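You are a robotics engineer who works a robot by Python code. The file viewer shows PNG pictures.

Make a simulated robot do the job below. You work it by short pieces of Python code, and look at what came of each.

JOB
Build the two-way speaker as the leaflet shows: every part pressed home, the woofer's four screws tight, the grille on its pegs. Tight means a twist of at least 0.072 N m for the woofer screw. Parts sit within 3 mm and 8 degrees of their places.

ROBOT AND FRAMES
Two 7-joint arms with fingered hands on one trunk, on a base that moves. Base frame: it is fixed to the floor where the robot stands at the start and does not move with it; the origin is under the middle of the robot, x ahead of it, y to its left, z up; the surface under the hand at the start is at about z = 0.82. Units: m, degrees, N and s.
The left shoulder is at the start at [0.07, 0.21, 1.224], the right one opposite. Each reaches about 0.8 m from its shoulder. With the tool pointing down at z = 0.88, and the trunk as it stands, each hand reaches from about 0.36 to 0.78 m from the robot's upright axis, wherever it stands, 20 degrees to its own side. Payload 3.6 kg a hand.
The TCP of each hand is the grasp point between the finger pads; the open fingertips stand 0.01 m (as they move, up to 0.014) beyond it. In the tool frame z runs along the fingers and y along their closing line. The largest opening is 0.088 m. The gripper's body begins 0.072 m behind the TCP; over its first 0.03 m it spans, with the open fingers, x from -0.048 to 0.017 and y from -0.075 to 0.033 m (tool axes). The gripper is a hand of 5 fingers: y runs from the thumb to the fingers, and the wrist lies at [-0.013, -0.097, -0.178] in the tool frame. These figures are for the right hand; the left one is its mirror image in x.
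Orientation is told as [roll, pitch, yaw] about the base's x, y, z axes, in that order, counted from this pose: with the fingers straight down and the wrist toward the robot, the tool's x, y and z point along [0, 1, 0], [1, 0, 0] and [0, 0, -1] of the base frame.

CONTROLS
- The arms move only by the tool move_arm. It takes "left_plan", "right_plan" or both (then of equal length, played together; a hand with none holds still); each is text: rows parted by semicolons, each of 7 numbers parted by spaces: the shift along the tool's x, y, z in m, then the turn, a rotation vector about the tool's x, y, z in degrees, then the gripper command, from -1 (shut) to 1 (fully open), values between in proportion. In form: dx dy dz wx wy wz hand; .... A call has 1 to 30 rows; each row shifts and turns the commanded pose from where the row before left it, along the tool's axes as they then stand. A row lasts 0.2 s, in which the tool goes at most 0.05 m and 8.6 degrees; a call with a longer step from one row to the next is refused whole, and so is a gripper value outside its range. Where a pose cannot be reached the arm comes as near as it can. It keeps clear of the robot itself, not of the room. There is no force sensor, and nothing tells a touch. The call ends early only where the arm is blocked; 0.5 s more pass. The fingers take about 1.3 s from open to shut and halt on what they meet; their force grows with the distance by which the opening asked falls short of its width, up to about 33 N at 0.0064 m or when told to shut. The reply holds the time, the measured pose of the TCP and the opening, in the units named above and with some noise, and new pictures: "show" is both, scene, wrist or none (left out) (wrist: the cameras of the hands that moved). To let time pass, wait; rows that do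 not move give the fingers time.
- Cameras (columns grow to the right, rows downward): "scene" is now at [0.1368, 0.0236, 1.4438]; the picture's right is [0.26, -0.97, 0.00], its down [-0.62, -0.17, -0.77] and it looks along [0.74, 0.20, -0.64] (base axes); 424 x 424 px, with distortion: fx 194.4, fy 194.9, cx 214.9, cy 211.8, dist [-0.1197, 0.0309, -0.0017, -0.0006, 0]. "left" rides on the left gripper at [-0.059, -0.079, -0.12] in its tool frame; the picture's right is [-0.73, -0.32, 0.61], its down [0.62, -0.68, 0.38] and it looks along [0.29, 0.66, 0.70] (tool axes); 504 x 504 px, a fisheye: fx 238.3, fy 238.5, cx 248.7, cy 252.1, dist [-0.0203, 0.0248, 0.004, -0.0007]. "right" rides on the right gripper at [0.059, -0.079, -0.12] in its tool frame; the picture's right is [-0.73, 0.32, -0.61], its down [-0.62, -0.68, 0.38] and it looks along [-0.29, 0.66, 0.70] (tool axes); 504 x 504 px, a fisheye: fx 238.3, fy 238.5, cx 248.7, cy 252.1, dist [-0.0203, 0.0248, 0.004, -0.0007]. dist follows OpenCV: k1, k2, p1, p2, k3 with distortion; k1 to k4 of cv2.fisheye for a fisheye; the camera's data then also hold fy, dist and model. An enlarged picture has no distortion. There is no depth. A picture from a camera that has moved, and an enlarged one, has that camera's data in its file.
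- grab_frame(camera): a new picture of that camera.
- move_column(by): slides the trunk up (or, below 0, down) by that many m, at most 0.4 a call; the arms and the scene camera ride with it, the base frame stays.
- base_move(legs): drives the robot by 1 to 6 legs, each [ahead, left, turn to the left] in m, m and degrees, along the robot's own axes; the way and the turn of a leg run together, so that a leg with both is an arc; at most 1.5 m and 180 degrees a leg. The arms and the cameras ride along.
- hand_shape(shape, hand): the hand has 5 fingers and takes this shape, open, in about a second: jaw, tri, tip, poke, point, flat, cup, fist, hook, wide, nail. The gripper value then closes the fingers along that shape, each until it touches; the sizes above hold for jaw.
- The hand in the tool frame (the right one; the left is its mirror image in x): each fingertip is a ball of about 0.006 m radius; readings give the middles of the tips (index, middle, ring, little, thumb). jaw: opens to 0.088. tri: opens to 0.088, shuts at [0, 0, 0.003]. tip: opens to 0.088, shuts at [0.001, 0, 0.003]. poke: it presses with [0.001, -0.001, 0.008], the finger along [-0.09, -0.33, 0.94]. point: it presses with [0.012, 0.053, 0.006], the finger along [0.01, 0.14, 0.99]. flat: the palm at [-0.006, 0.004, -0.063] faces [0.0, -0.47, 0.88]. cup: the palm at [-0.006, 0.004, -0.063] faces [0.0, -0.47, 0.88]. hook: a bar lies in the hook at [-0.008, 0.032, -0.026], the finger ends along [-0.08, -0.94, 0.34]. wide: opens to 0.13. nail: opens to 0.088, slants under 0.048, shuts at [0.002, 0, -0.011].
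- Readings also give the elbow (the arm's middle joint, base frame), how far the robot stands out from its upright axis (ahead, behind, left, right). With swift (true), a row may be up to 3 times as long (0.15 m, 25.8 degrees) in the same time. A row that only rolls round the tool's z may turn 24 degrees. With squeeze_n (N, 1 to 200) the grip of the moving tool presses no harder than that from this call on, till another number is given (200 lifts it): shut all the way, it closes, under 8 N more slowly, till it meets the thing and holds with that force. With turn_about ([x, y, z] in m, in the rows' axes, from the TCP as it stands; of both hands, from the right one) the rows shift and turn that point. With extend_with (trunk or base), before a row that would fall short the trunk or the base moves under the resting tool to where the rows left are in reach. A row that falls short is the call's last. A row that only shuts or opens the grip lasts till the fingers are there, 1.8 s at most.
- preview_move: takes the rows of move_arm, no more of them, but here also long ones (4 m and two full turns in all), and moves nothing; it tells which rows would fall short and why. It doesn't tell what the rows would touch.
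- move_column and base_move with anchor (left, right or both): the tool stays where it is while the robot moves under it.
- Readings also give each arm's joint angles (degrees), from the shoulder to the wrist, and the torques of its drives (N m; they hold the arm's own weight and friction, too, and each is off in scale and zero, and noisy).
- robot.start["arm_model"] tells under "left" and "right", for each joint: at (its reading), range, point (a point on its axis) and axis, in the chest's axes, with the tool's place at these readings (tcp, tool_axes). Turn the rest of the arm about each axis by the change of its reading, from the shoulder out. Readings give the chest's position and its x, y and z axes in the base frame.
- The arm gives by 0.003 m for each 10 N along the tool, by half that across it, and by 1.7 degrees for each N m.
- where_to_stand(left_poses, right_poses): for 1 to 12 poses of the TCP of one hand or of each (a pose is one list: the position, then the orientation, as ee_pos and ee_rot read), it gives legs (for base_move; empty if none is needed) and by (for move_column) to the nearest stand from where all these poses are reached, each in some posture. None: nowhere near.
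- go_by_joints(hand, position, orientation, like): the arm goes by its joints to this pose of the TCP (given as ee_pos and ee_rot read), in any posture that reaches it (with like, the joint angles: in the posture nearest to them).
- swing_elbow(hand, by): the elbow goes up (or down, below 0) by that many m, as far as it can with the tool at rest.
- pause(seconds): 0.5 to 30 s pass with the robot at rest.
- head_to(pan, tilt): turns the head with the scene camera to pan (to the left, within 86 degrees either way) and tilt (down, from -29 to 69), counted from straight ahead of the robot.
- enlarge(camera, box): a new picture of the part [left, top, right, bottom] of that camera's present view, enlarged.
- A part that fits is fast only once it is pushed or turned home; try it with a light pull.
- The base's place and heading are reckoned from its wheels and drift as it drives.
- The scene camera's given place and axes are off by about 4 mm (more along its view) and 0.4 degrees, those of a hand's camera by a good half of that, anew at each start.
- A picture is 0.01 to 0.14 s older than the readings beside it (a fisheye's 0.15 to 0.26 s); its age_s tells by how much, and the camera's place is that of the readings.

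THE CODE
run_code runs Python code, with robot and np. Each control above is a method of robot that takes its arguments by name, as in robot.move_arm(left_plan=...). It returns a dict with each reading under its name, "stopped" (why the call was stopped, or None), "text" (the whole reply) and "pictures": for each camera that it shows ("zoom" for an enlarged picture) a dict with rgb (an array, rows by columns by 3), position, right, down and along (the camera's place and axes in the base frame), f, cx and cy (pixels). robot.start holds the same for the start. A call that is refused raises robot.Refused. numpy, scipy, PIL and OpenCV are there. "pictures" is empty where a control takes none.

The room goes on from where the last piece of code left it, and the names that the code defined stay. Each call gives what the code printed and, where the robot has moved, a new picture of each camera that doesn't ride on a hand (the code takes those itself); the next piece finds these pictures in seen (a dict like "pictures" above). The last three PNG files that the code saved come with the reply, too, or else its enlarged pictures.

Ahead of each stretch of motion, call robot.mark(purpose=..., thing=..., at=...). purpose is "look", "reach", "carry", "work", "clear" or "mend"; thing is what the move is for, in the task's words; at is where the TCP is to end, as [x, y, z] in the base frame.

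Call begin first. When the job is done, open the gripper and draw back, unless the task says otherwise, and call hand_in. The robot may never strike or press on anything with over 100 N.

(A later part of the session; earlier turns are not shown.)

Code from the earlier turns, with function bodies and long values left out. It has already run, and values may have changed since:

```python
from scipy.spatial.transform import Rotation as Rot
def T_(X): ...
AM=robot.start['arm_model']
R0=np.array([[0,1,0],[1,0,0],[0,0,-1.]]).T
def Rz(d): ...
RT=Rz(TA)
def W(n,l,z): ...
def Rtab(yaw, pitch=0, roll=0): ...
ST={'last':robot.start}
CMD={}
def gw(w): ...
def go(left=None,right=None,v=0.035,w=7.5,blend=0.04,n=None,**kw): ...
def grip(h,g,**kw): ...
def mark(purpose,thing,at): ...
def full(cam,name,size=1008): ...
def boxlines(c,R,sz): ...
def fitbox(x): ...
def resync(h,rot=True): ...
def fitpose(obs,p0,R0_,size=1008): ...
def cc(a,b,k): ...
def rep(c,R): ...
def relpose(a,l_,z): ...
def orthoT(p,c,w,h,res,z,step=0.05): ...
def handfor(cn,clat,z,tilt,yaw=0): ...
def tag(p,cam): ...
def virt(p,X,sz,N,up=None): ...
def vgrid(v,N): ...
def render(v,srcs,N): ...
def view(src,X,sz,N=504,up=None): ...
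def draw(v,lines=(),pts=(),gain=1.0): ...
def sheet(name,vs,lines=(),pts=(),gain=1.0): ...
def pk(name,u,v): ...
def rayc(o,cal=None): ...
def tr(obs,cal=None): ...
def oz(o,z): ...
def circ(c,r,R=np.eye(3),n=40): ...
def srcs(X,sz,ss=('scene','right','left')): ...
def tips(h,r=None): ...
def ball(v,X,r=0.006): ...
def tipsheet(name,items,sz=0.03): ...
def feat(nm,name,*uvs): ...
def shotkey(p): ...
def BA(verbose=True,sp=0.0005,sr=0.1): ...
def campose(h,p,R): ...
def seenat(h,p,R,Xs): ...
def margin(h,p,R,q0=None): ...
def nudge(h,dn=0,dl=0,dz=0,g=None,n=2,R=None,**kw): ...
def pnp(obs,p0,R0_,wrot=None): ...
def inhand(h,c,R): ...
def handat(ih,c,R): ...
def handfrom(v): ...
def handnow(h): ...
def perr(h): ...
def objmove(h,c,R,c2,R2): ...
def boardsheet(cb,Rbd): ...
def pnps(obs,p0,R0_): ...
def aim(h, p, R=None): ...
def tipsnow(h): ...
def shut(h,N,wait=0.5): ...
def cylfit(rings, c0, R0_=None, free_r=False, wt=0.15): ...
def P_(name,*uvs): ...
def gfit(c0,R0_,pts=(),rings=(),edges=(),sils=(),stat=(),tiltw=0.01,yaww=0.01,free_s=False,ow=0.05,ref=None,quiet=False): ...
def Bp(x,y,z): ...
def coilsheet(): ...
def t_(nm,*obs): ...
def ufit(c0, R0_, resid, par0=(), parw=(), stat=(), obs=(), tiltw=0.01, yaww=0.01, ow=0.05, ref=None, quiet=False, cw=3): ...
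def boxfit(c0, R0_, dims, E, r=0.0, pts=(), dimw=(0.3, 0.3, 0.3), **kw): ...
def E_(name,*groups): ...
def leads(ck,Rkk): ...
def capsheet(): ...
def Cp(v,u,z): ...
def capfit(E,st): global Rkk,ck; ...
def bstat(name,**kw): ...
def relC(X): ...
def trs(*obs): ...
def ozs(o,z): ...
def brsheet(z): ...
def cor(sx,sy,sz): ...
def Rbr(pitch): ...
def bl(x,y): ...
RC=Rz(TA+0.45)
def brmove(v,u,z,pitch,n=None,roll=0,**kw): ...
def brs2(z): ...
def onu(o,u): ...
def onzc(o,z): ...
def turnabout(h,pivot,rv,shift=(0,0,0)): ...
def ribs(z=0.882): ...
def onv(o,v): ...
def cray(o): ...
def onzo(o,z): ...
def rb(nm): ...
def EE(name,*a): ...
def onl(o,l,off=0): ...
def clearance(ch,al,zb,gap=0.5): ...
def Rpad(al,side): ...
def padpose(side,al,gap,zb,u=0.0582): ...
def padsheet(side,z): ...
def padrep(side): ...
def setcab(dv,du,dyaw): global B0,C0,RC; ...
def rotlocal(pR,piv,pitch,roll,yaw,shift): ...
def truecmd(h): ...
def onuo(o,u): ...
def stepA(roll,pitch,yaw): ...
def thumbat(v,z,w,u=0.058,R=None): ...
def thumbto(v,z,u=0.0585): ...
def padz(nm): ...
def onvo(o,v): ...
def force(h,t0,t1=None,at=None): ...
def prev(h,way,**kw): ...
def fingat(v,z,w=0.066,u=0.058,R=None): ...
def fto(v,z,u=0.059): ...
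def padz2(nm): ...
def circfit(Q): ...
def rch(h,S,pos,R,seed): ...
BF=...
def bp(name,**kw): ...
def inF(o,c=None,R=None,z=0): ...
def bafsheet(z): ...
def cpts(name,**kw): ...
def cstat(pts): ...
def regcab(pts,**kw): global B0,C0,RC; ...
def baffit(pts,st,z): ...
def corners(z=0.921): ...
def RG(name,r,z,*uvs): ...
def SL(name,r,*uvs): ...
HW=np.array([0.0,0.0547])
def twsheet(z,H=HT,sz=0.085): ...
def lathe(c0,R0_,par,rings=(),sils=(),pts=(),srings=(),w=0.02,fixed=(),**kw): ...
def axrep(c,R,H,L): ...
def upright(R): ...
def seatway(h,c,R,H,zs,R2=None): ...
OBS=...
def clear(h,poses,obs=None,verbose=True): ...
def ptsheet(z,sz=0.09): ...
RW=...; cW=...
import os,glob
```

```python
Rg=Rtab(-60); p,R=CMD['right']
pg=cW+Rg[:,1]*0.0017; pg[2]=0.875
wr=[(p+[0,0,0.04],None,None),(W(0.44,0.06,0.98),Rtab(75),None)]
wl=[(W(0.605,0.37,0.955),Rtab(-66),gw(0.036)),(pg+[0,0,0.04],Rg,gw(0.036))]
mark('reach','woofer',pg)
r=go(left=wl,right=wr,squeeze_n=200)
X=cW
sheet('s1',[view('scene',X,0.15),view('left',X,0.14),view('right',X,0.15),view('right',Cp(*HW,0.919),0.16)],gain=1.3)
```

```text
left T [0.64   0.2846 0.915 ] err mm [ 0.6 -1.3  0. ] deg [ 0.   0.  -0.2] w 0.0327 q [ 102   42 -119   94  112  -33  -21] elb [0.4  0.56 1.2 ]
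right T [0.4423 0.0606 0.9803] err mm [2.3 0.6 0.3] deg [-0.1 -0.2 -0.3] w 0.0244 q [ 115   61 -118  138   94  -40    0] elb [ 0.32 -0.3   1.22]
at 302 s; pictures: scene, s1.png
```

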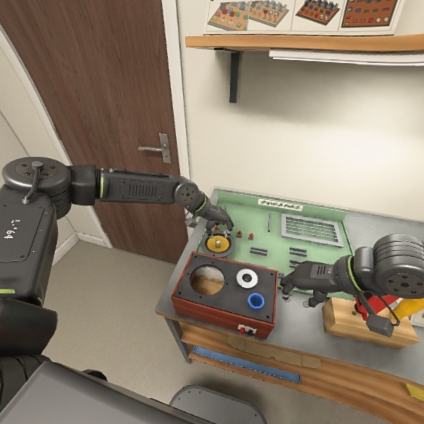

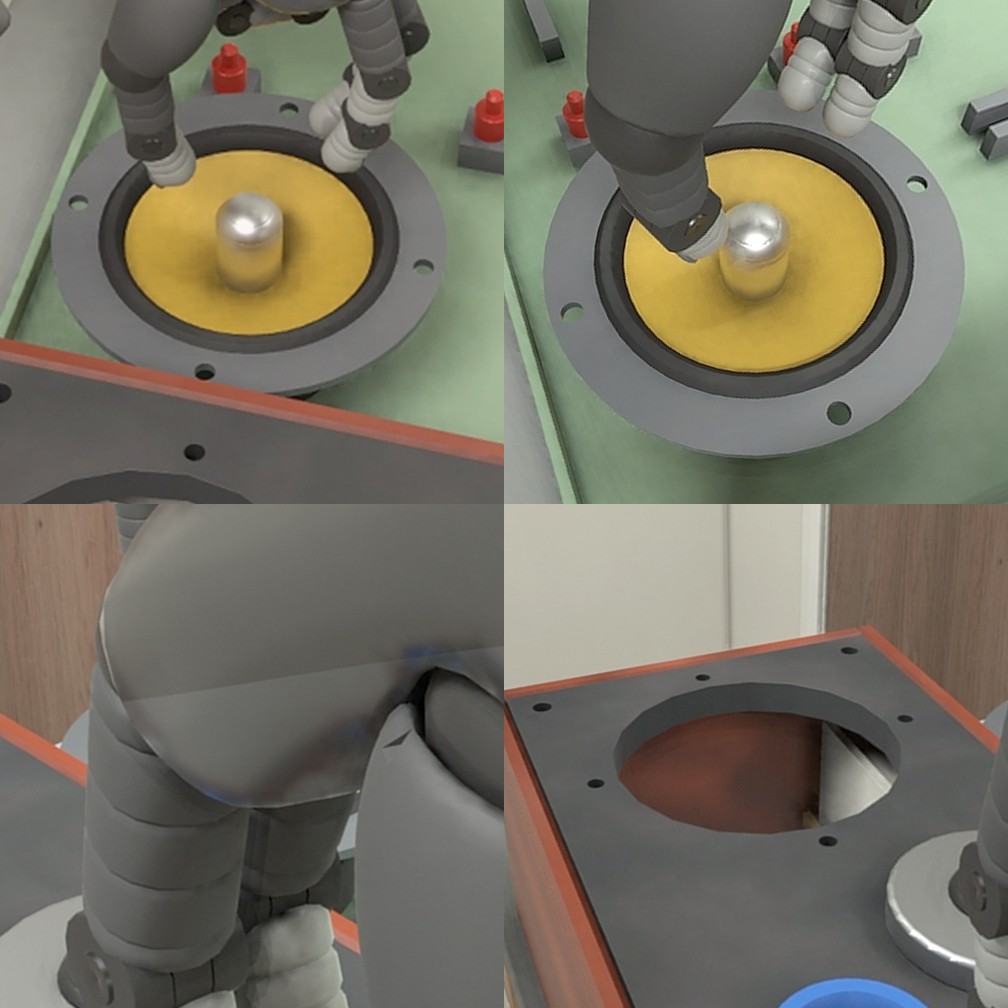

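```python
n='s1'
def wpts(n,**kw):
    D={'L':(0,'rh',0),'F':('rh',0,0),'R':(0,'-rh',0),'N':('-rh',0,0)}
    return [(pk(n,*uv),D[k[0]]) for k,uv in kw.items()]
pts_=wpts(n,L=(78,202),F=(288,107),R=(423,266),N=(205,371),L2=(572,312),N2=(839,412),R2=(917,184))
rings=RG(n,'rf',0,(52,240),(447,245),(543,270),(965,265),(750,454))+RG(n,'ry','zy',(124,243),(373,243),(250,150),(248,334),(623,262),(884,255),(760,150),(755,370))+RG(n,'rp','zb',(249,292),(753,298))
sils=SL(n,'rp',(216,245),(283,245),(722,262),(788,262))
stat=[(pk(n,194,452),Cp(0.053,0.055,0.919))]
cW,RW=lathe(cW,RW,dict(rh=0.053,rf=0.0585,ry=0.036,zy=-0.002,rp=0.0096,zb=-0.016),rings,sils,pts_,stat=stat,tiltw=3,ref='left',fixed=('rh',))
print(lathe.par)
for uv in ((249,193),(756,201)):
    c_,d_=rayc(pk(n,*uv)); c_=c_+ufit.off['scene' if uv[0]<504 else 'left']
    A=np.c_[d_,-np.array([0,0,1.])]; t=np.linalg.lstsq(A,cW-c_,rcond=None)[0]; print(t, np.degrees(np.arcsin(-d_[2])))
print(T_(handnow('left')[0]), ((tipsnow('left')-cW)@RT*1000).round(1))
```

```text
centre [0.6411 0.2874 0.8709] rpy [0.02 0.12 0.55] par [ 53.    58.85  36.82  -2.76   9.83 -15.23] rms 0.25 max 0.58 {'scene': [0.6, 0.7, -2.3], 'left': [-0.7, 1.0, -0.2]}
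{'rh': np.float64(0.05299845540227589), 'rf': np.float64(0.05885248538474596), 'ry': np.float64(0.03682225810245699), 'zy': np.float64(-0.0027559125878904808), 'rp': np.float64(0.009832461682032497), 'zb': np.float64(-0.015230665915370877)}
[0.6491 0.0179] 48.2763441146319
[0.179  0.0214] 55.418422902045265
[0.6411 0.2846 0.9146] [[  5.  -25.6  39.6]
 [ 17.8 -21.   39.8]
 [ 15.5  13.2  89.2]
 [ 21.7  19.   94.8]
 [-10.9  18.6  40.7]]
at 302 s; pictures: none, as the robot has not moved
```

```python
t0=np.array(ST['last']['left_joint torques'])
r=nudge('left',dn=0.0014,dl=0.0003,dz=-0.040,g=gw(0.032),n=5)
print(((tipsnow('left')-cW)@RT*1000).round(1), force('left',t0))
sheet('s1',[view('scene',X,0.08),view('left',X,0.08)],gain=1.3)
```

```text
left T [0.6408 0.2854 0.8758] err mm [ 0.  -0.8  0.8] deg [-0.   0.1 -0.2] w 0.0308 q [  97   41 -119   92  110  -30  -23] elb [0.4  0.55 1.18]
[[  5.6 -24.3  -0.7]
 [ 17.2 -16.7  -1.2]
 [ 16.1  14.6  48.9]
 [ 22.2  20.4  54.6]
 [-11.2  19.3   0.4]] (array([ 1.5, -1. , -2. ]), array([ 0.34, -0.21, -0.23, -0.06, -0.04,  0.01,  0.09]))
at 303 s; pictures: scene, s1.png
```

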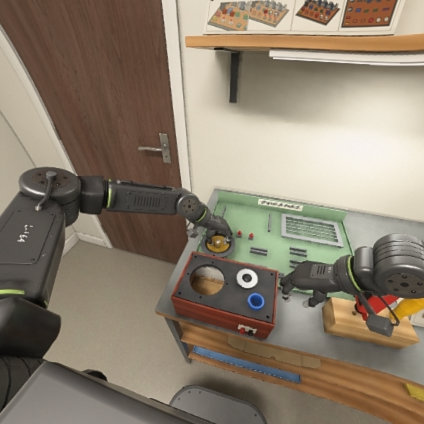

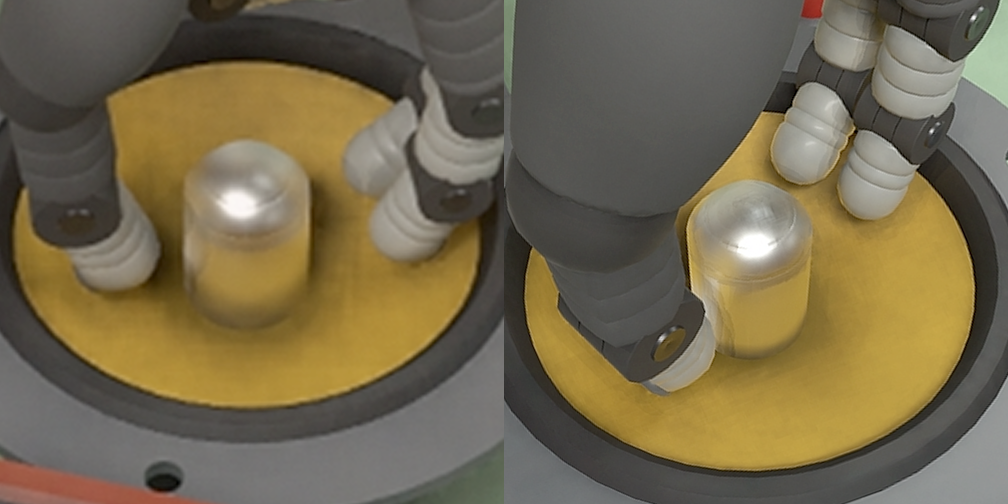

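```python
shut('left',20)
print(((tipsnow('left')-cW)@RT*1000).round(1), force('left',t0))
sheet('s1',[view('scene',X,0.14),view('left',X,0.14)],gain=1.3)
```

```text
width 0.009 [[-0.0074, 0.0094, 0.0025], [0.0079, 0.0113, 0.0031], [0.0002, -0.0135, 0.0027]]
[[ -1.  -12.9   0.6]
 [ 13.2  -6.9  -0. ]
 [ 17.   14.9  56.2]
 [ 24.5  19.4  61.1]
 [ -5.8  10.8   0.4]] (array([2.5, 0.1, 0.9]), array([ 0.37,  0.12, -0.35,  0.07, -0.02,  0.05,  0.09]))
at 305 s; pictures: scene, s1.png
```

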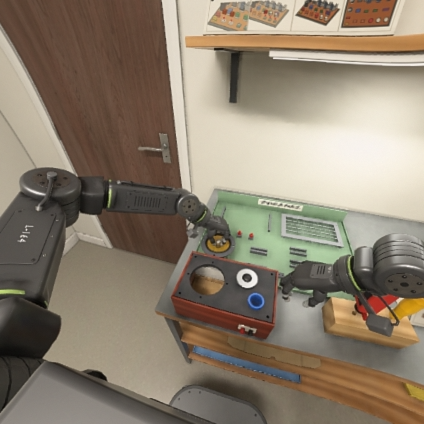

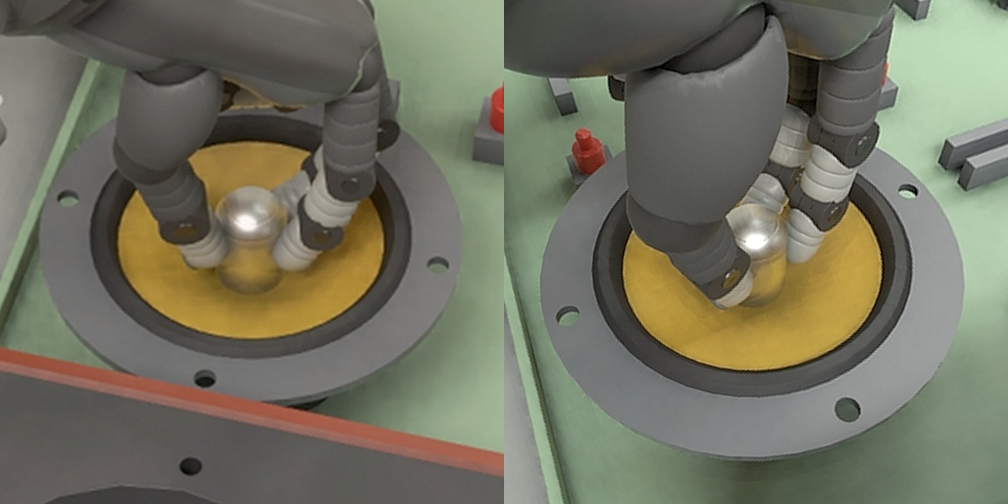

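```python
p,R=CMD['left']; o=ufit.off['left']
ph,Rh=objmove('left',cW-o,RW,Cp(*HW,0.973),RC)
way=[(p+[0,0,0.112],None,None),(np.r_[ph[:2],p[2]+0.115],Rh,None),(ph,Rh,None)]
print(prev('left',way))
mark('carry','woofer',ph+[0,0,-0.051])
r=go(left=way,blend=0.03,v=0.03)
print(force('left',t0))
X=Cp(*HW,0.95)
sheet('s1',[view('scene',X,0.18),view('left',X,0.19),view('right',X,0.17)],gain=1.4)
```

```text
every row is in reach
left T [0.4737 0.2741 0.976 ] err mm [-0.1  0.8 -0.9] deg [ 0.1  0.  -0.1] w 0.0095 q [ 119   58 -124  135   84  -38   17] elb [0.32 0.62 1.23]
(array([ 4.5, -8.3, -8.1]), array([-1.75, -0.58,  1.23,  0.05, -0.08, -0.15,  0.08]))
at 308 s; pictures: scene, s1.png
```

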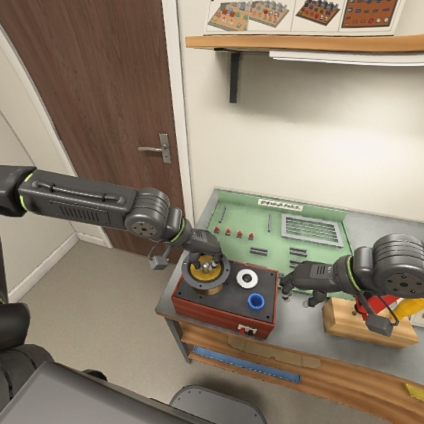

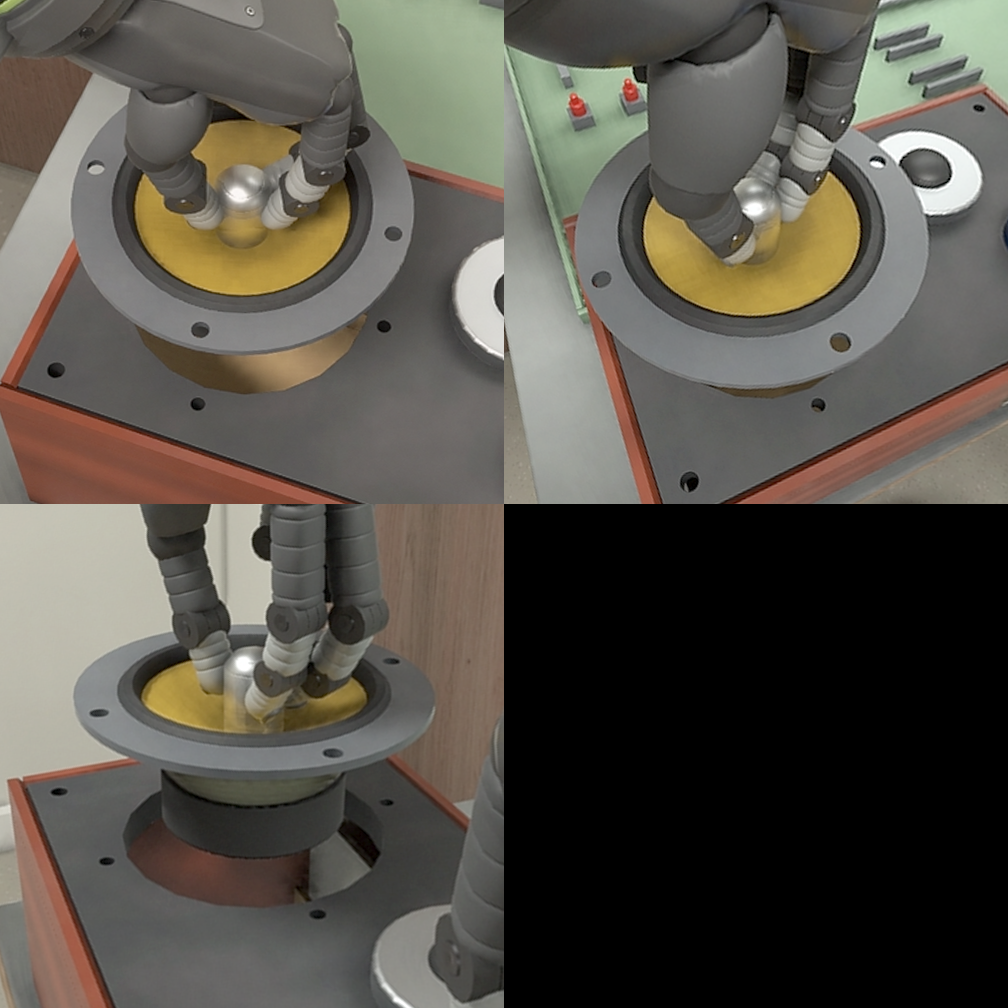

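```python
def bst(n,**kw):
    out=[]
    for k,uv in kw.items():
        k=k.rstrip('0123456789'); out.append((pk(n,*uv),Cp(BF[k][0],BF[k][1],0.919)))
    return out
n='s1'
pts_=wpts(n,L=(95,167),R=(393,233),N=(199,329),L2=(601,279),N2=(840,342),R2=(877,161),N3=(98,712),R3=(332,753),F3=(391,660))
stat=bst(n,sN=(197,404),sR=(384,326),pNL=(56,370),sN2=(818,404),pNL2=(689,481),pFR2=(979,108),sN3=(106,861),sR3=(317,914),sF3=(387,802),pNL3=(59,792))
rings=RG(n,'rf',0,(71,208),(414,215),(577,235),(929,240),(74,698),(436,700))+RG(n,'rm','zm',(254,857))
c1,R1=lathe(Cp(*HW,0.972),RC,dict(rh=0.053,rf=0.0588,rm=0.033,zm=-0.047),rings,SL(n,'rm',(162,800),(344,800)),pts_,stat=stat,fixed=('rh',))
print(ufit.res.round(1)); axrep(c1,R1,HW,0.047)
```

```text
centre [0.476  0.2767 0.9726] rpy [-0.19  0.68  4.02] par [ 53.    58.72  31.53 -46.3 ] rms 0.25 max 1.05 {'scene': [-0.3, 0.6, -1.5], 'left': [0.5, 2.1, 0.7], 'right': [-0.4, 1.2, -0.7]}
[-0.   0.2 -0.3  0.1 -0.4  0.4 -0.  -0.1  0.1  0.6 -0.   0.3 -0.2 -0.2 -0.2 -0.2  0.3  0.   0.  -0.2 -0.   0.1  0.1  0.  -0.  -0.5  0.2  0.2 -0.2 -0.5  1.
  0.   0.5 -0.4 -0.  -0.3  0.1 -0.2 -0.  -0.1 -0.1 -0.1 -0.1  0.  -0.  -0.2  0.  -0.1  0.1 -0.1  0.  -0.   0.2 -0.2  0.   0.   0.1  0.2 -0.1 -0.1  0.1 -0.
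  0.  -0.2  0.2  0.4]
top rel hole [ 1.1  3.2 53.6] bottom [0.6 3.  6.6] rpy [-0.19  0.68  4.42]
at 308 s; pictures: none, as the robot has not moved
```

```python
way=seatway('left',c1,R1,HW,(0.955,0.933),RC)
r=go(left=way,n=6)
t0=np.array(ST['last']['left_joint torques'])
X=Cp(*HW,0.925)
sheet('s1',[view('scene',X,0.17),view('left',X,0.17),view('right',X,0.16)],gain=1.4)
```

```text
left T [0.4736 0.2707 0.9374] err mm [1.1 0.5 0.2] deg [-0.1  0.   0.2] w 0.0077 q [ 111   57 -123  134   78  -35   14] elb [0.33 0.62 1.21]
at 310 s; pictures: scene, s1.png
```

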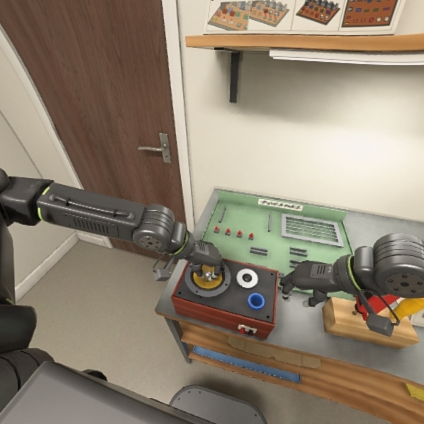

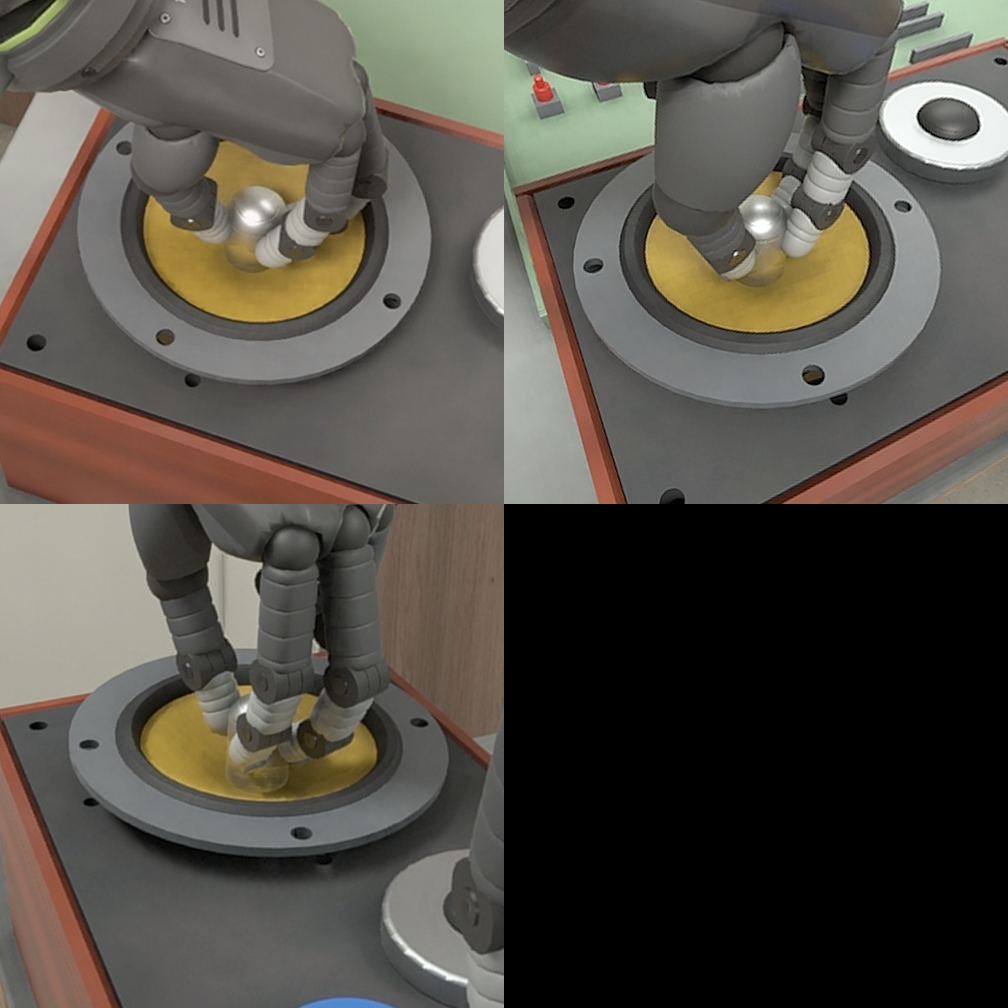

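```python
pts_=wpts(n,L=(124,148),R=(391,301),N=(165,337),L2=(593,265),N2=(812,375),R2=(903,206),N3=(88,744),R3=(301,832),F3=(418,722))
stat=bst(n,sN=(192,380),pNL=(36,342),sN2=(839,397),pFL2=(566,203),pNL2=(672,498),pFR2=(1001,61),sN3=(91,802),sR3=(324,859),pNL3=(38,725))
rings=RG(n,'rf',0,(78,225),(431,235),(574,265),(941,262),(69,740),(448,750))
c2,R2=lathe(Cp(*HW,0.932),RC,dict(rh=0.053,rf=0.0588),rings,(),pts_,stat=stat,fixed=('rh',))
print(np.abs(ufit.res).max()); axrep(c2,R2,HW,0.047)
print(ST['last']['left_fingertips'], ((tipsnow('left')+ufit.off['left']-c2)@RT*1000).round(1))
```

```text
centre [0.477  0.2726 0.9324] rpy [  2.34   2.36 -11.49] par [52.95 58.91] rms 0.44 max 1.27 {'scene': [-0.9, 0.4, -1.0], 'left': [0.5, 1.0, 0.7], 'right': [-0.3, 0.2, 0.1]}
1.2719398060420384
top rel hole [ 2.1 -0.9 13.4] bottom [  0.6   1.4 -33.5] rpy [  2.34   2.36 -11.1 ]
[[-0.007, 0.0055, 0.0029], [0.0063, 0.0135, 0.0033], [0.0207, -0.0039, -0.0547], [0.0317, -0.0037, -0.0592], [0.0046, -0.0129, 0.0021]] [[ -7.4  -8.8   1.3]
 [  8.1 -10.5   1.2]
 [ 13.   11.2  59.3]
 [ 23.   15.6  63.9]
 [ -4.5  12.7   2.2]]
at 310 s; pictures: none, as the robot has not moved
```

```python
way=seatway('left',c2,R2,HW,(0.9265,),RC)
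r=go(left=way,n=4)
print(ST['last']['left_fingertips'],force('left',t0))
sheet('s1',[view('scene',X,0.17),view('left',X,0.17),view('right',X,0.16)],gain=1.4)
```

```text
left T [0.4686 0.269  0.9301] err mm [-1.9 -1.5 -1.2] deg [-0.  -0.  -0.5] w 0.0086 q [ 106   60 -120  139   57  -38   37] elb [0.32 0.63 1.19]
[[-0.0053, 0.0014, 0.0015], [0.0122, 0.0119, 0.0039], [0.0207, -0.0039, -0.0547], [0.0317, -0.0037, -0.0592], [0.0014, -0.0114, 0.0013]] (array([4.4, 4.1, 0. ]), array([-0.31,  0.98, -0.34,  0.66, -0.26,  0.02,  0.08]))
at 311 s; pictures: scene, s1.png
```

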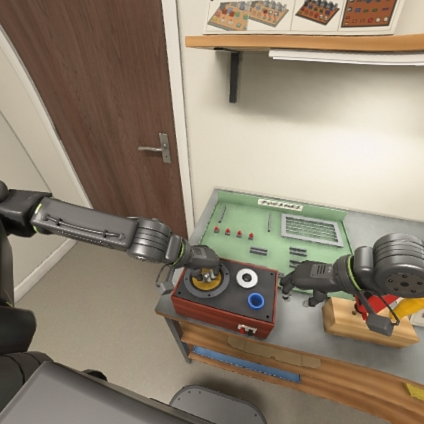

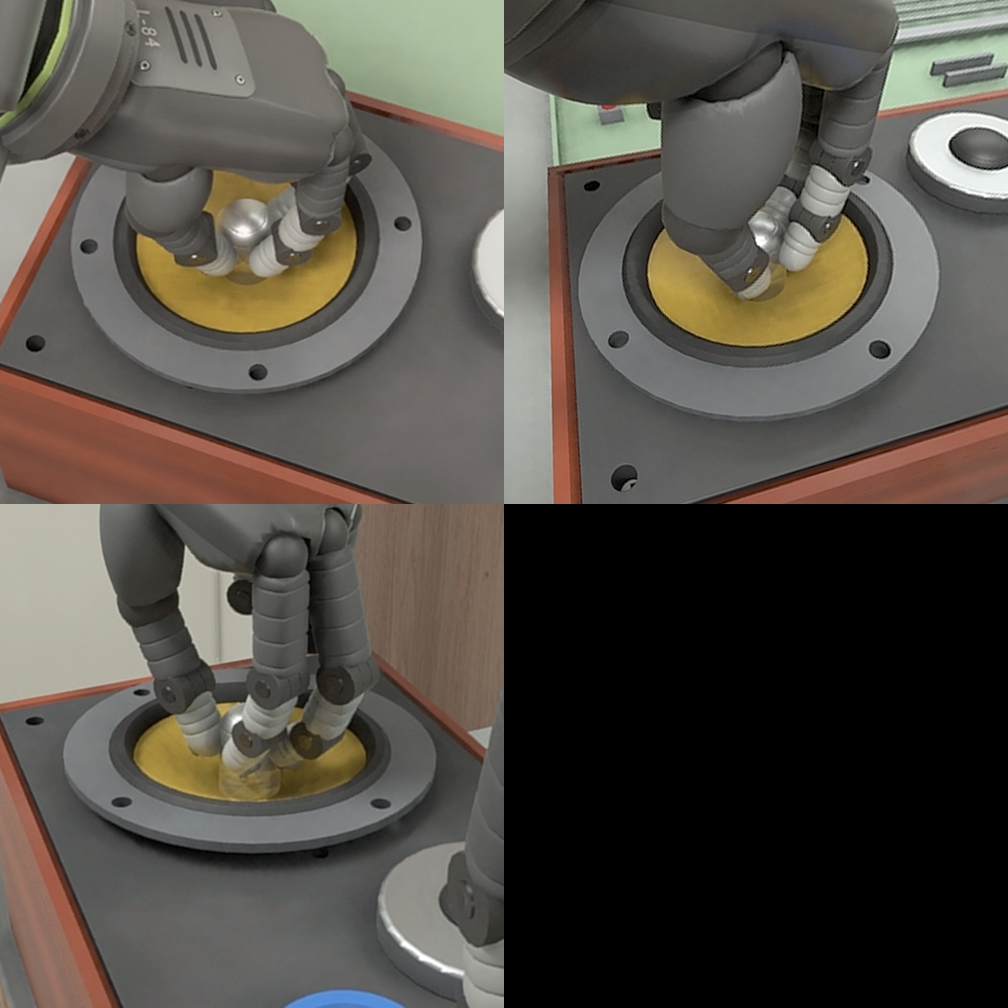

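```python
pts_=wpts(n,L=(88,246),R=(402,224),N=(257,372),L2=(618,339),N2=(879,349),N3=(121,802),R3=(380,803),L3=(141,692))
stat=bst(n,pNL=(35,343),pFL2=(591,185),pNL2=(623,477),sR3=(320,853),pNL3=(34,720))
rings=RG(n,'rf',0,(71,240),(422,240),(579,280),(939,272),(63,757),(437,760))
c2,R2=lathe(Cp(*HW,0.926),RC@Rz(20),dict(rh=0.053,rf=0.0588),rings,(),pts_,stat=stat,fixed=('rh',),yaww=0.001)
print(np.abs(ufit.res).max()); axrep(c2,R2,HW,0.047)
print(((tipsnow('left')+ufit.off['left']-c2)@RT*1000).round(1))
```

```text
centre [0.4757 0.2749 0.9254] rpy [-1.46  3.11 23.49] par [52.98 58.93] rms 0.13 max 0.46 {'scene': [0.0, 0.5, -1.8], 'left': [0.8, 1.6, -0.5], 'right': [0.3, -1.4, -1.4]}
0.4552324865080004
top rel hole [0.8 1.4 6.4] bottom [ -1.   -0.8 -40.5] rpy [-1.46  3.11 23.88]
[[-7.8 -7.7  3.9]
 [12.6 -6.1  2.6]
 [ 7.1 13.7 60.3]
 [15.9 20.1 65.1]
 [-9.8  6.7  3.5]]
at 311 s; pictures: none, as the robot has not moved
```

```python
mark('mend','woofer',CMD['left'][0]+[0,0,-0.003])
way=seatway('left',c2,R2,HW,(0.9232,),upright(R2))
r=go(left=way,n=2,squeeze_n=12)
print(force('left',t0))
grip('left',gw(0.031),squeeze_n=200)
sheet('s1',[view('scene',X,0.17),view('left',X,0.17),view('right',X,0.16)],gain=1.4)
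```

```text
left T [0.469  0.2698 0.9291] err mm [-0.4  0.8  0.4] deg [-0.  -0.2 -0.1] w 0.0089 q [ 104   59 -119  141   51  -42   42] elb [0.33 0.62 1.19]
(array([1.4, 2.6, 0.2]), array([-0.78,  0.76, -0.38,  1.17, -0.42, -0.04,  0.07]))
left T [0.4695 0.2695 0.9289] err mm [0.  0.6 0.2] deg [-0.  -0.2 -0.1] w 0.0324 q [ 104   59 -119  141   51  -43   42] elb [0.33 0.62 1.19]
at 314 s; pictures: scene, s1.png
```

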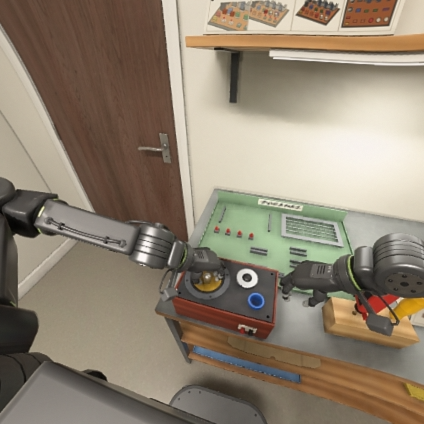

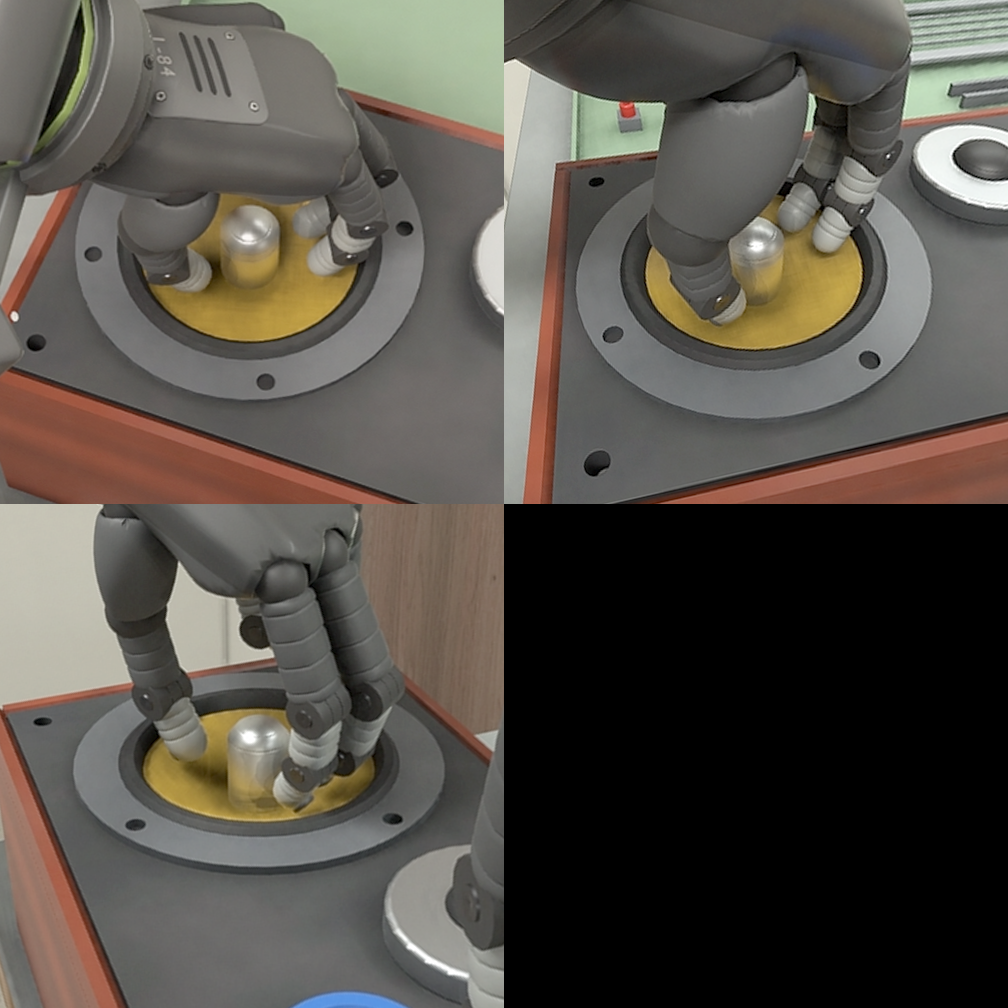

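```python
pts_=wpts(n,L=(92,254),R=(404,229),N=(265,381),L2=(612,334),N2=(869,359),N3=(135,824),R3=(393,818))
stat=bst(n,pNL=(35,343),pFL2=(597,181),pNL2=(596,463),pNL3=(42,721))
rings=RG(n,'rf',0,(75,250),(425,245),(576,285),(932,280),(74,770),(444,770))
c2,R2=lathe(Cp(*HW,0.923),RC@Rz(24),dict(rh=0.053,rf=0.0588),rings,(),pts_,stat=stat,fixed=('rh',),yaww=0.001)
print(np.abs(ufit.res).max()); axrep(c2,R2,HW,0.047)
print(((tipsnow('left')+ufit.off['left']-c2)@RT*1000).round(1), (handnow('left')[0]+ufit.off['left']-c2)@RT*1000, Rot.from_matrix(RT.T@CMD['left'][1]@R0.T).as_euler('xyz',degrees=True))
```

```text
centre [0.4761 0.2739 0.9216] rpy [-0.38  0.4  24.99] par [53.   58.95] rms 0.12 max 0.34 {'scene': [0.4, 0.8, -2.4], 'left': [0.3, -0.1, -1.3], 'right': [-2.1, -1.6, -0.2]}
0.337661957823454
top rel hole [1.2 0.4 2.6] bottom [  1.1  -0.1 -44.4] rpy [-0.38  0.4  25.38]
[[  1.8 -25.6   3.2]
 [ 12.1 -16.4   5. ]
 [  2.7  13.6  54.4]
 [  8.8  18.8  59.7]
 [-18.8  13.5   2.8]] [-5.9641 -3.7205  5.8737] [  4.67    -2.6994 -54.4202]
at 314 s; pictures: none, as the robot has not moved
```

```python
Rg=Rtab(-52); o=ufit.off['left']; cW2=c2-o; RW2=R2
pg=cW2+Rg[:,1]*0.0012+[0,0,0.0035]
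ph,_=handnow('left')
mark('mend','woofer',pg)
r=go(left=[(pg+(CMD['left'][0]-ph),Rg,gw(0.027))],n=3)
shut('left',8,wait=0.6)
t0=np.array(ST['last']['left_joint torques'])
print(((tipsnow('left')-cW2)@RT*1000).round(1))
sheet('s1',[view('scene',X,0.17),view('left',X,0.17),view('right',X,0.16)],gain=1.4)
```

```text
left T [0.4766 0.2732 0.9263] err mm [ 0.4  1.5 -0. ] deg [ 0.1 -0.1  0. ] w 0.027 q [ 106   58 -120  136   61  -41   38] elb [0.33 0.62 1.2 ]
width 0.0117 [[-0.0082, 0.0089, 0.0039], [0.0067, 0.0106, 0.0026], [-0.0008, -0.0158, 0.0033]]
[[  1.3 -14.2  -1. ]
 [ 14.1  -6.3   0.4]
 [ 14.   15.2  55.8]
 [ 21.7  21.6  61.7]
 [ -8.1   9.8  -0.3]]
at 317 s; pictures: scene, s1.png
```

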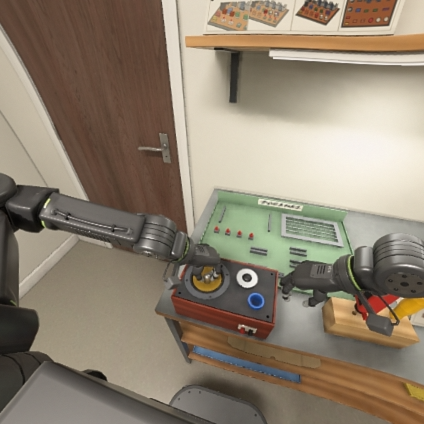

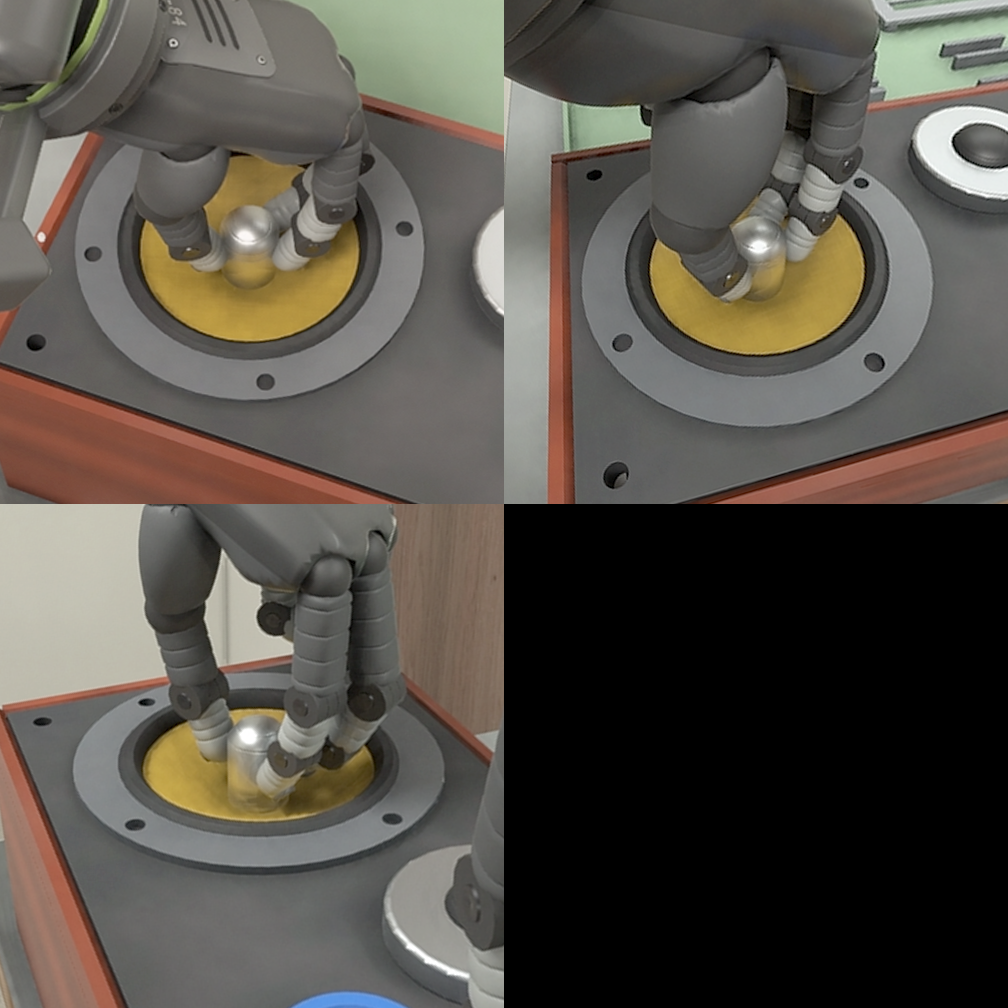

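```python
ufit.off['left']=o
way=[objmove('left',c2-o,R2,Cp(*HW,0.9245)-o,Rz(a_)@RC)+(None,) for a_ in (22,11,0)]
r=go(left=way,blend=0.003,w=6)
print(ST['last']['left_fingertips'],force('left',t0))
sheet('s1',[view('scene',X,0.17),view('left',X,0.17),view('right',X,0.16)],gain=1.4)
```

```text
left T [0.4735 0.2719 0.9283] err mm [-0.2  1.3 -0.9] deg [ 0.2  0.  -0.2] w 0.0113 q [ 109   56 -122  129   95  -34  -13] elb [0.34 0.61 1.21]
[[-0.0069, 0.0089, 0.0039], [0.0067, 0.0106, 0.0026], [0.021, -0.0037, -0.0547], [0.0307, -0.0055, -0.0588], [-0.0003, -0.0164, 0.002]] (array([-0.2, -1.1,  6.1]), array([-0.36, -0.94,  0.34, -0.71,  0.18, -0.08, -0.03]))
at 319 s; pictures: scene, s1.png
```

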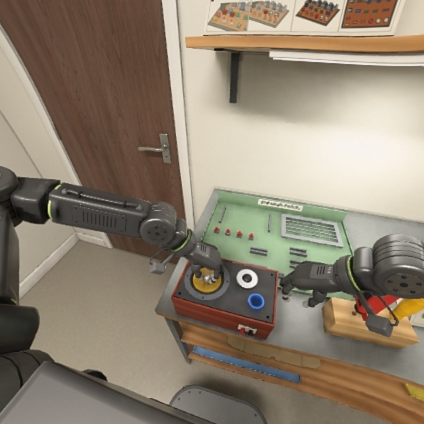

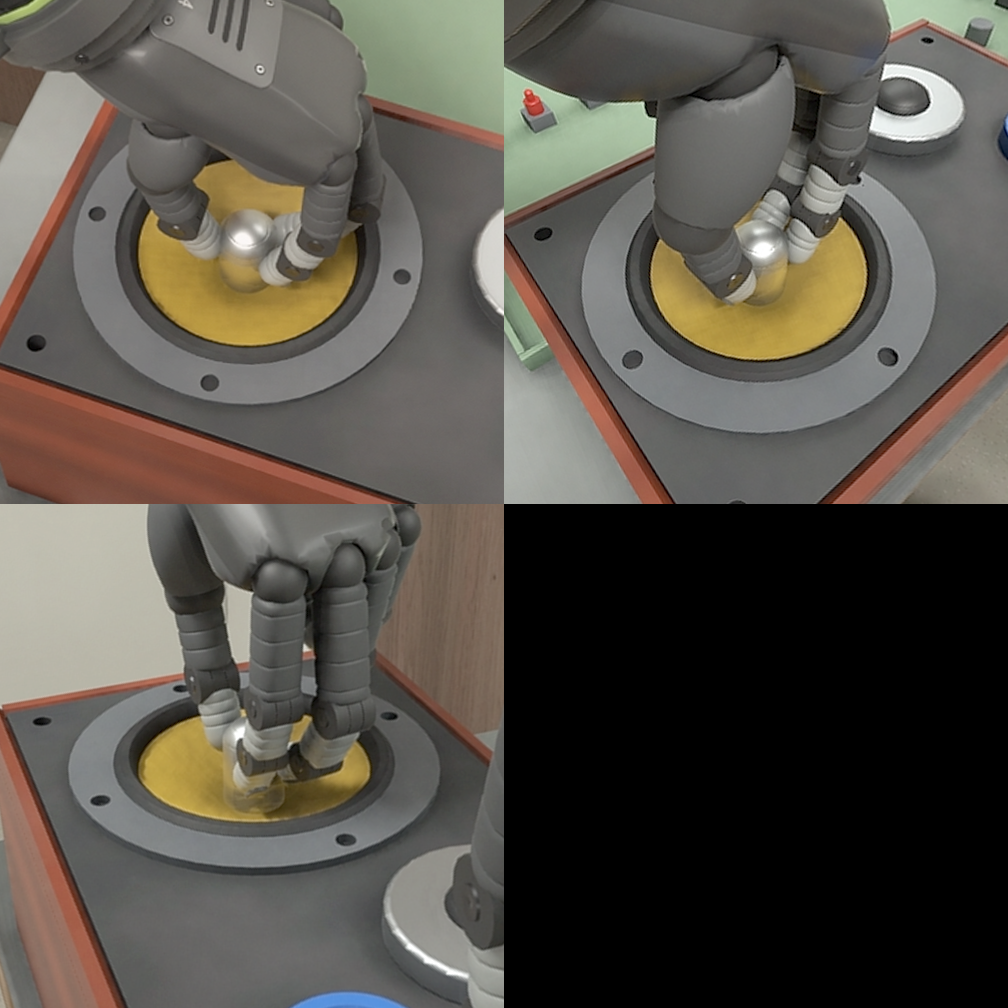

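```python
pts_=wpts(n,L=(96,213),R=(401,276),N=(209,382),L2=(631,359),N2=(887,356),N3=(99,800),R3=(346,840),F3=(388,716))
stat=bst(n,pNL=(35,343),pFL2=(543,233),pFR2=(927,40),pNL3=(42,721))
rings=RG(n,'rf',0,(73,250),(423,250),(582,290),(935,285),(69,768),(440,770))
c2,R2=lathe(Cp(*HW,0.923),RC,dict(rh=0.053,rf=0.0588),rings,(),pts_,stat=stat,fixed=('rh',),yaww=0.001)
print(np.abs(ufit.res).max()); axrep(c2,R2,HW,0.047)
print(((tipsnow('left')+ufit.off['left']-c2)@RT*1000).round(1))
```

```text
centre [0.4748 0.2742 0.9218] rpy [ 0.15 -0.31  6.58] par [53.   58.95] rms 0.25 max 0.75 {'scene': [0.3, 0.8, -2.2], 'left': [0.5, 1.3, -0.6], 'right': [-2.0, -1.9, -0.0]}
0.7450535582728818
top rel hole [-0.1  0.7  2.8] bottom [  0.1   0.9 -44.2] rpy [ 0.15 -0.31  6.98]
[[ -4.5 -11.8   1.5]
 [  9.2 -10.6   2.9]
 [ 19.7   5.8  60.5]
 [ 28.8   9.6  64.7]
 [ -3.4  14.3   3.7]]
at 319 s; pictures: none, as the robot has not moved
```

```python
o=ufit.off['left']
way=[objmove('left',c2-o,R2,Cp(*HW,0.9218)-o+W(0,0.0002,0),Rz(-6.9)@R2)+(None,)]
r=go(left=way,n=3)
print(ST['last']['left_fingertips'],force('left',t0))
sheet('s1',[view('scene',X,0.17),view('left',X,0.17),view('right',X,0.16)],gain=1.4)
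```

```text
left T [0.4737 0.2714 0.9286] err mm [ 0.1  1.3 -0.6] deg [ 0.1  0.2 -0.3] w 0.0102 q [ 108   55 -121  126  105  -36  -27] elb [0.34 0.61 1.2 ]
[[-0.0082, 0.0082, 0.0046], [0.0067, 0.0106, 0.0026], [0.021, -0.0037, -0.0547], [0.0307, -0.0055, -0.0588], [-0.0006, -0.0165, 0.003]] (array([-0.3, -0.8,  6.3]), array([ 0.37, -0.74, -0.21, -0.57,  0.15, -0.02, -0.02]))
at 320 s; pictures: scene, s1.png
```

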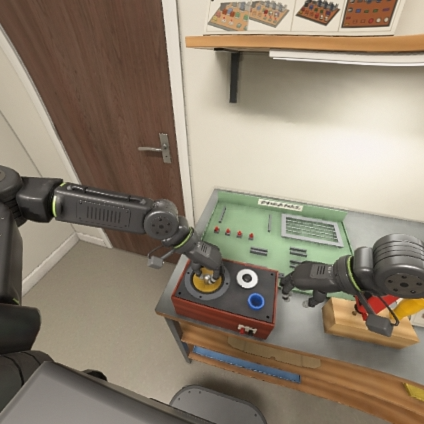

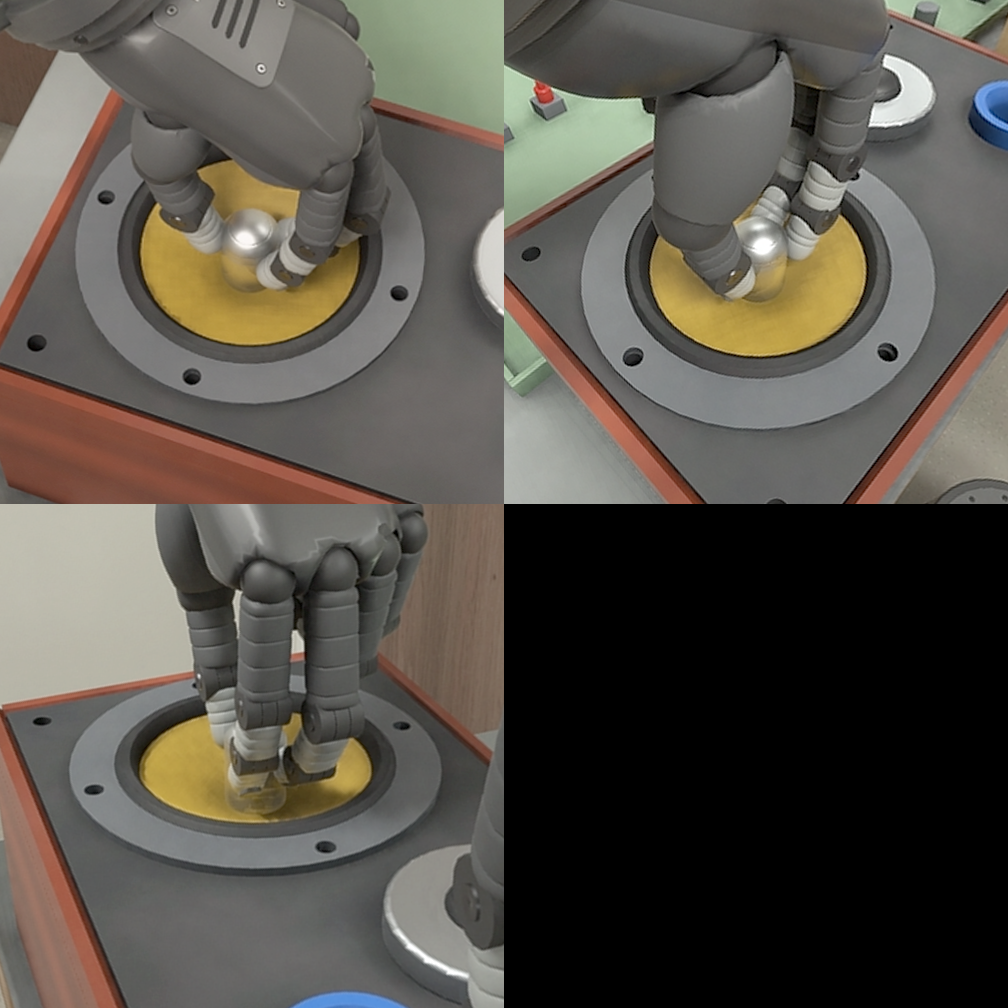

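```python
pts_=wpts(n,L=(105,197),R=(399,293),N=(191,376),L2=(632,357),N2=(887,352),N3=(93,789),R3=(325,847),F3=(401,725))
stat=bst(n,pNL=(36,343),pFL2=(531,254),pNL3=(42,721))
rings=RG(n,'rf',0,(75,250),(425,250),(581,285),(934,283),(69,772),(442,772))
c2,R2=lathe(Cp(*HW,0.923),RC,dict(rh=0.053,rf=0.0588),rings,(),pts_,stat=stat,fixed=('rh',),yaww=0.001)
print(np.abs(ufit.res).max()); axrep(c2,R2,HW,0.047)
SH={k:Cp(BF['s'+k][0],BF['s'+k][1],0.922) for k in 'LFRN'}
def holesheet(name='s2',sz=0.022):
    sheet(name,[view('left',SH['L'],sz,336),view('left',SH['N'],sz,336),view('scene',SH['L'],sz,336),view('scene',SH['N'],sz,336),view('scene',SH['R'],sz,336),view('right',SH['R'],sz,336)],gain=2.0)
holesheet()
```

```text
centre [0.4745 0.2734 0.9223] rpy [ 0.19 -0.07 -0.61] par [52.99 58.95] rms 0.16 max 0.48 {'scene': [-0.1, 0.8, -1.9], 'left': [-0.3, 0.9, -0.7], 'right': [-1.9, -1.2, -0.4]}
0.484361494256208
top rel hole [-0.4 -0.1  3.3] bottom [ -0.3   0.1 -43.7] rpy [ 0.19 -0.07 -0.22]
at 320 s; pictures: s2.png
```

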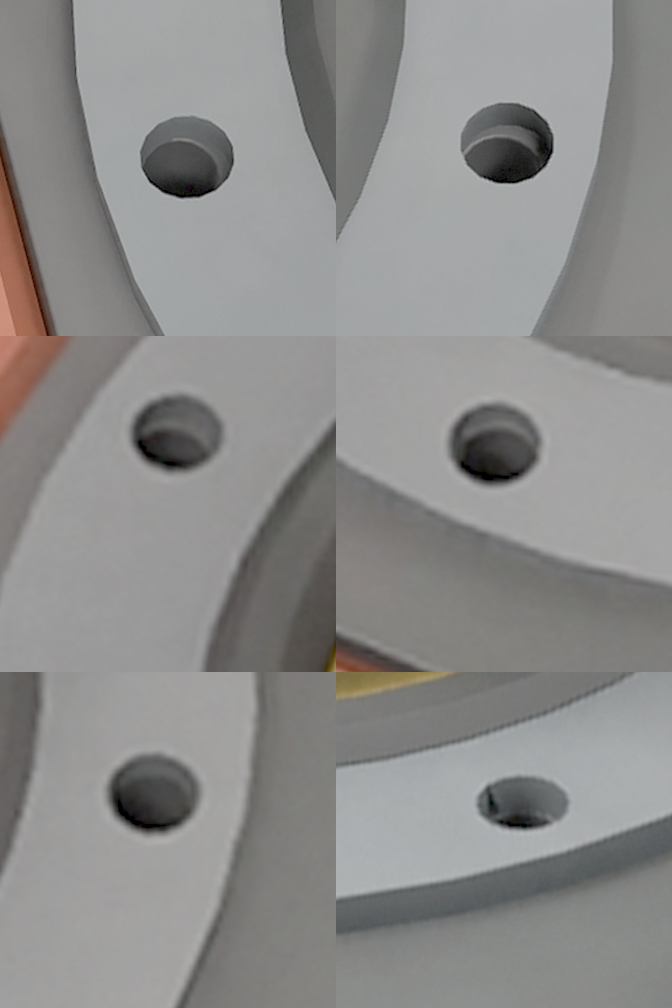

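```python
mark('work','woofer',CMD['left'][0]+[0,0,-0.005])
r=nudge('left',dz=-0.005,n=3)
print(force('left',t0),((tipsnow('left')+ufit.off['left']-c2)@RT*1000).round(1)[[0,1,4]])
grip('left',gw(0.030),squeeze_n=200)
holesheet()
sheet('s1',[view('scene',X,0.17),view('left',X,0.17),view('right',X,0.16),view('right',SH['R'],0.05)],gain=1.4)
```

```text
left T [0.4745 0.2717 0.9271] err mm [0.9 1.6 2.9] deg [ 0.  -0.  -0.3] w 0.0106 q [ 107   55 -121  126  104  -36  -27] elb [0.34 0.61 1.2 ]
(array([ 0.7, -2.6, -3.5]), array([ 0.2 , -0.79, -0.04, -0.46,  0.06, -0.04,  0.05])) [[ -7.5 -11.2  -0.1]
 [  8.7 -11.4   2.3]
 [ -2.4  14.2   2.8]]
left T [0.4743 0.2717 0.924 ] err mm [ 0.7  1.7 -0.2] deg [-0.   0.2 -0.1] w 0.0305 q [ 107   55 -121  126  104  -36  -27] elb [0.34 0.61 1.2 ]
at 323 s; pictures: scene, s2.png, s1.png
```

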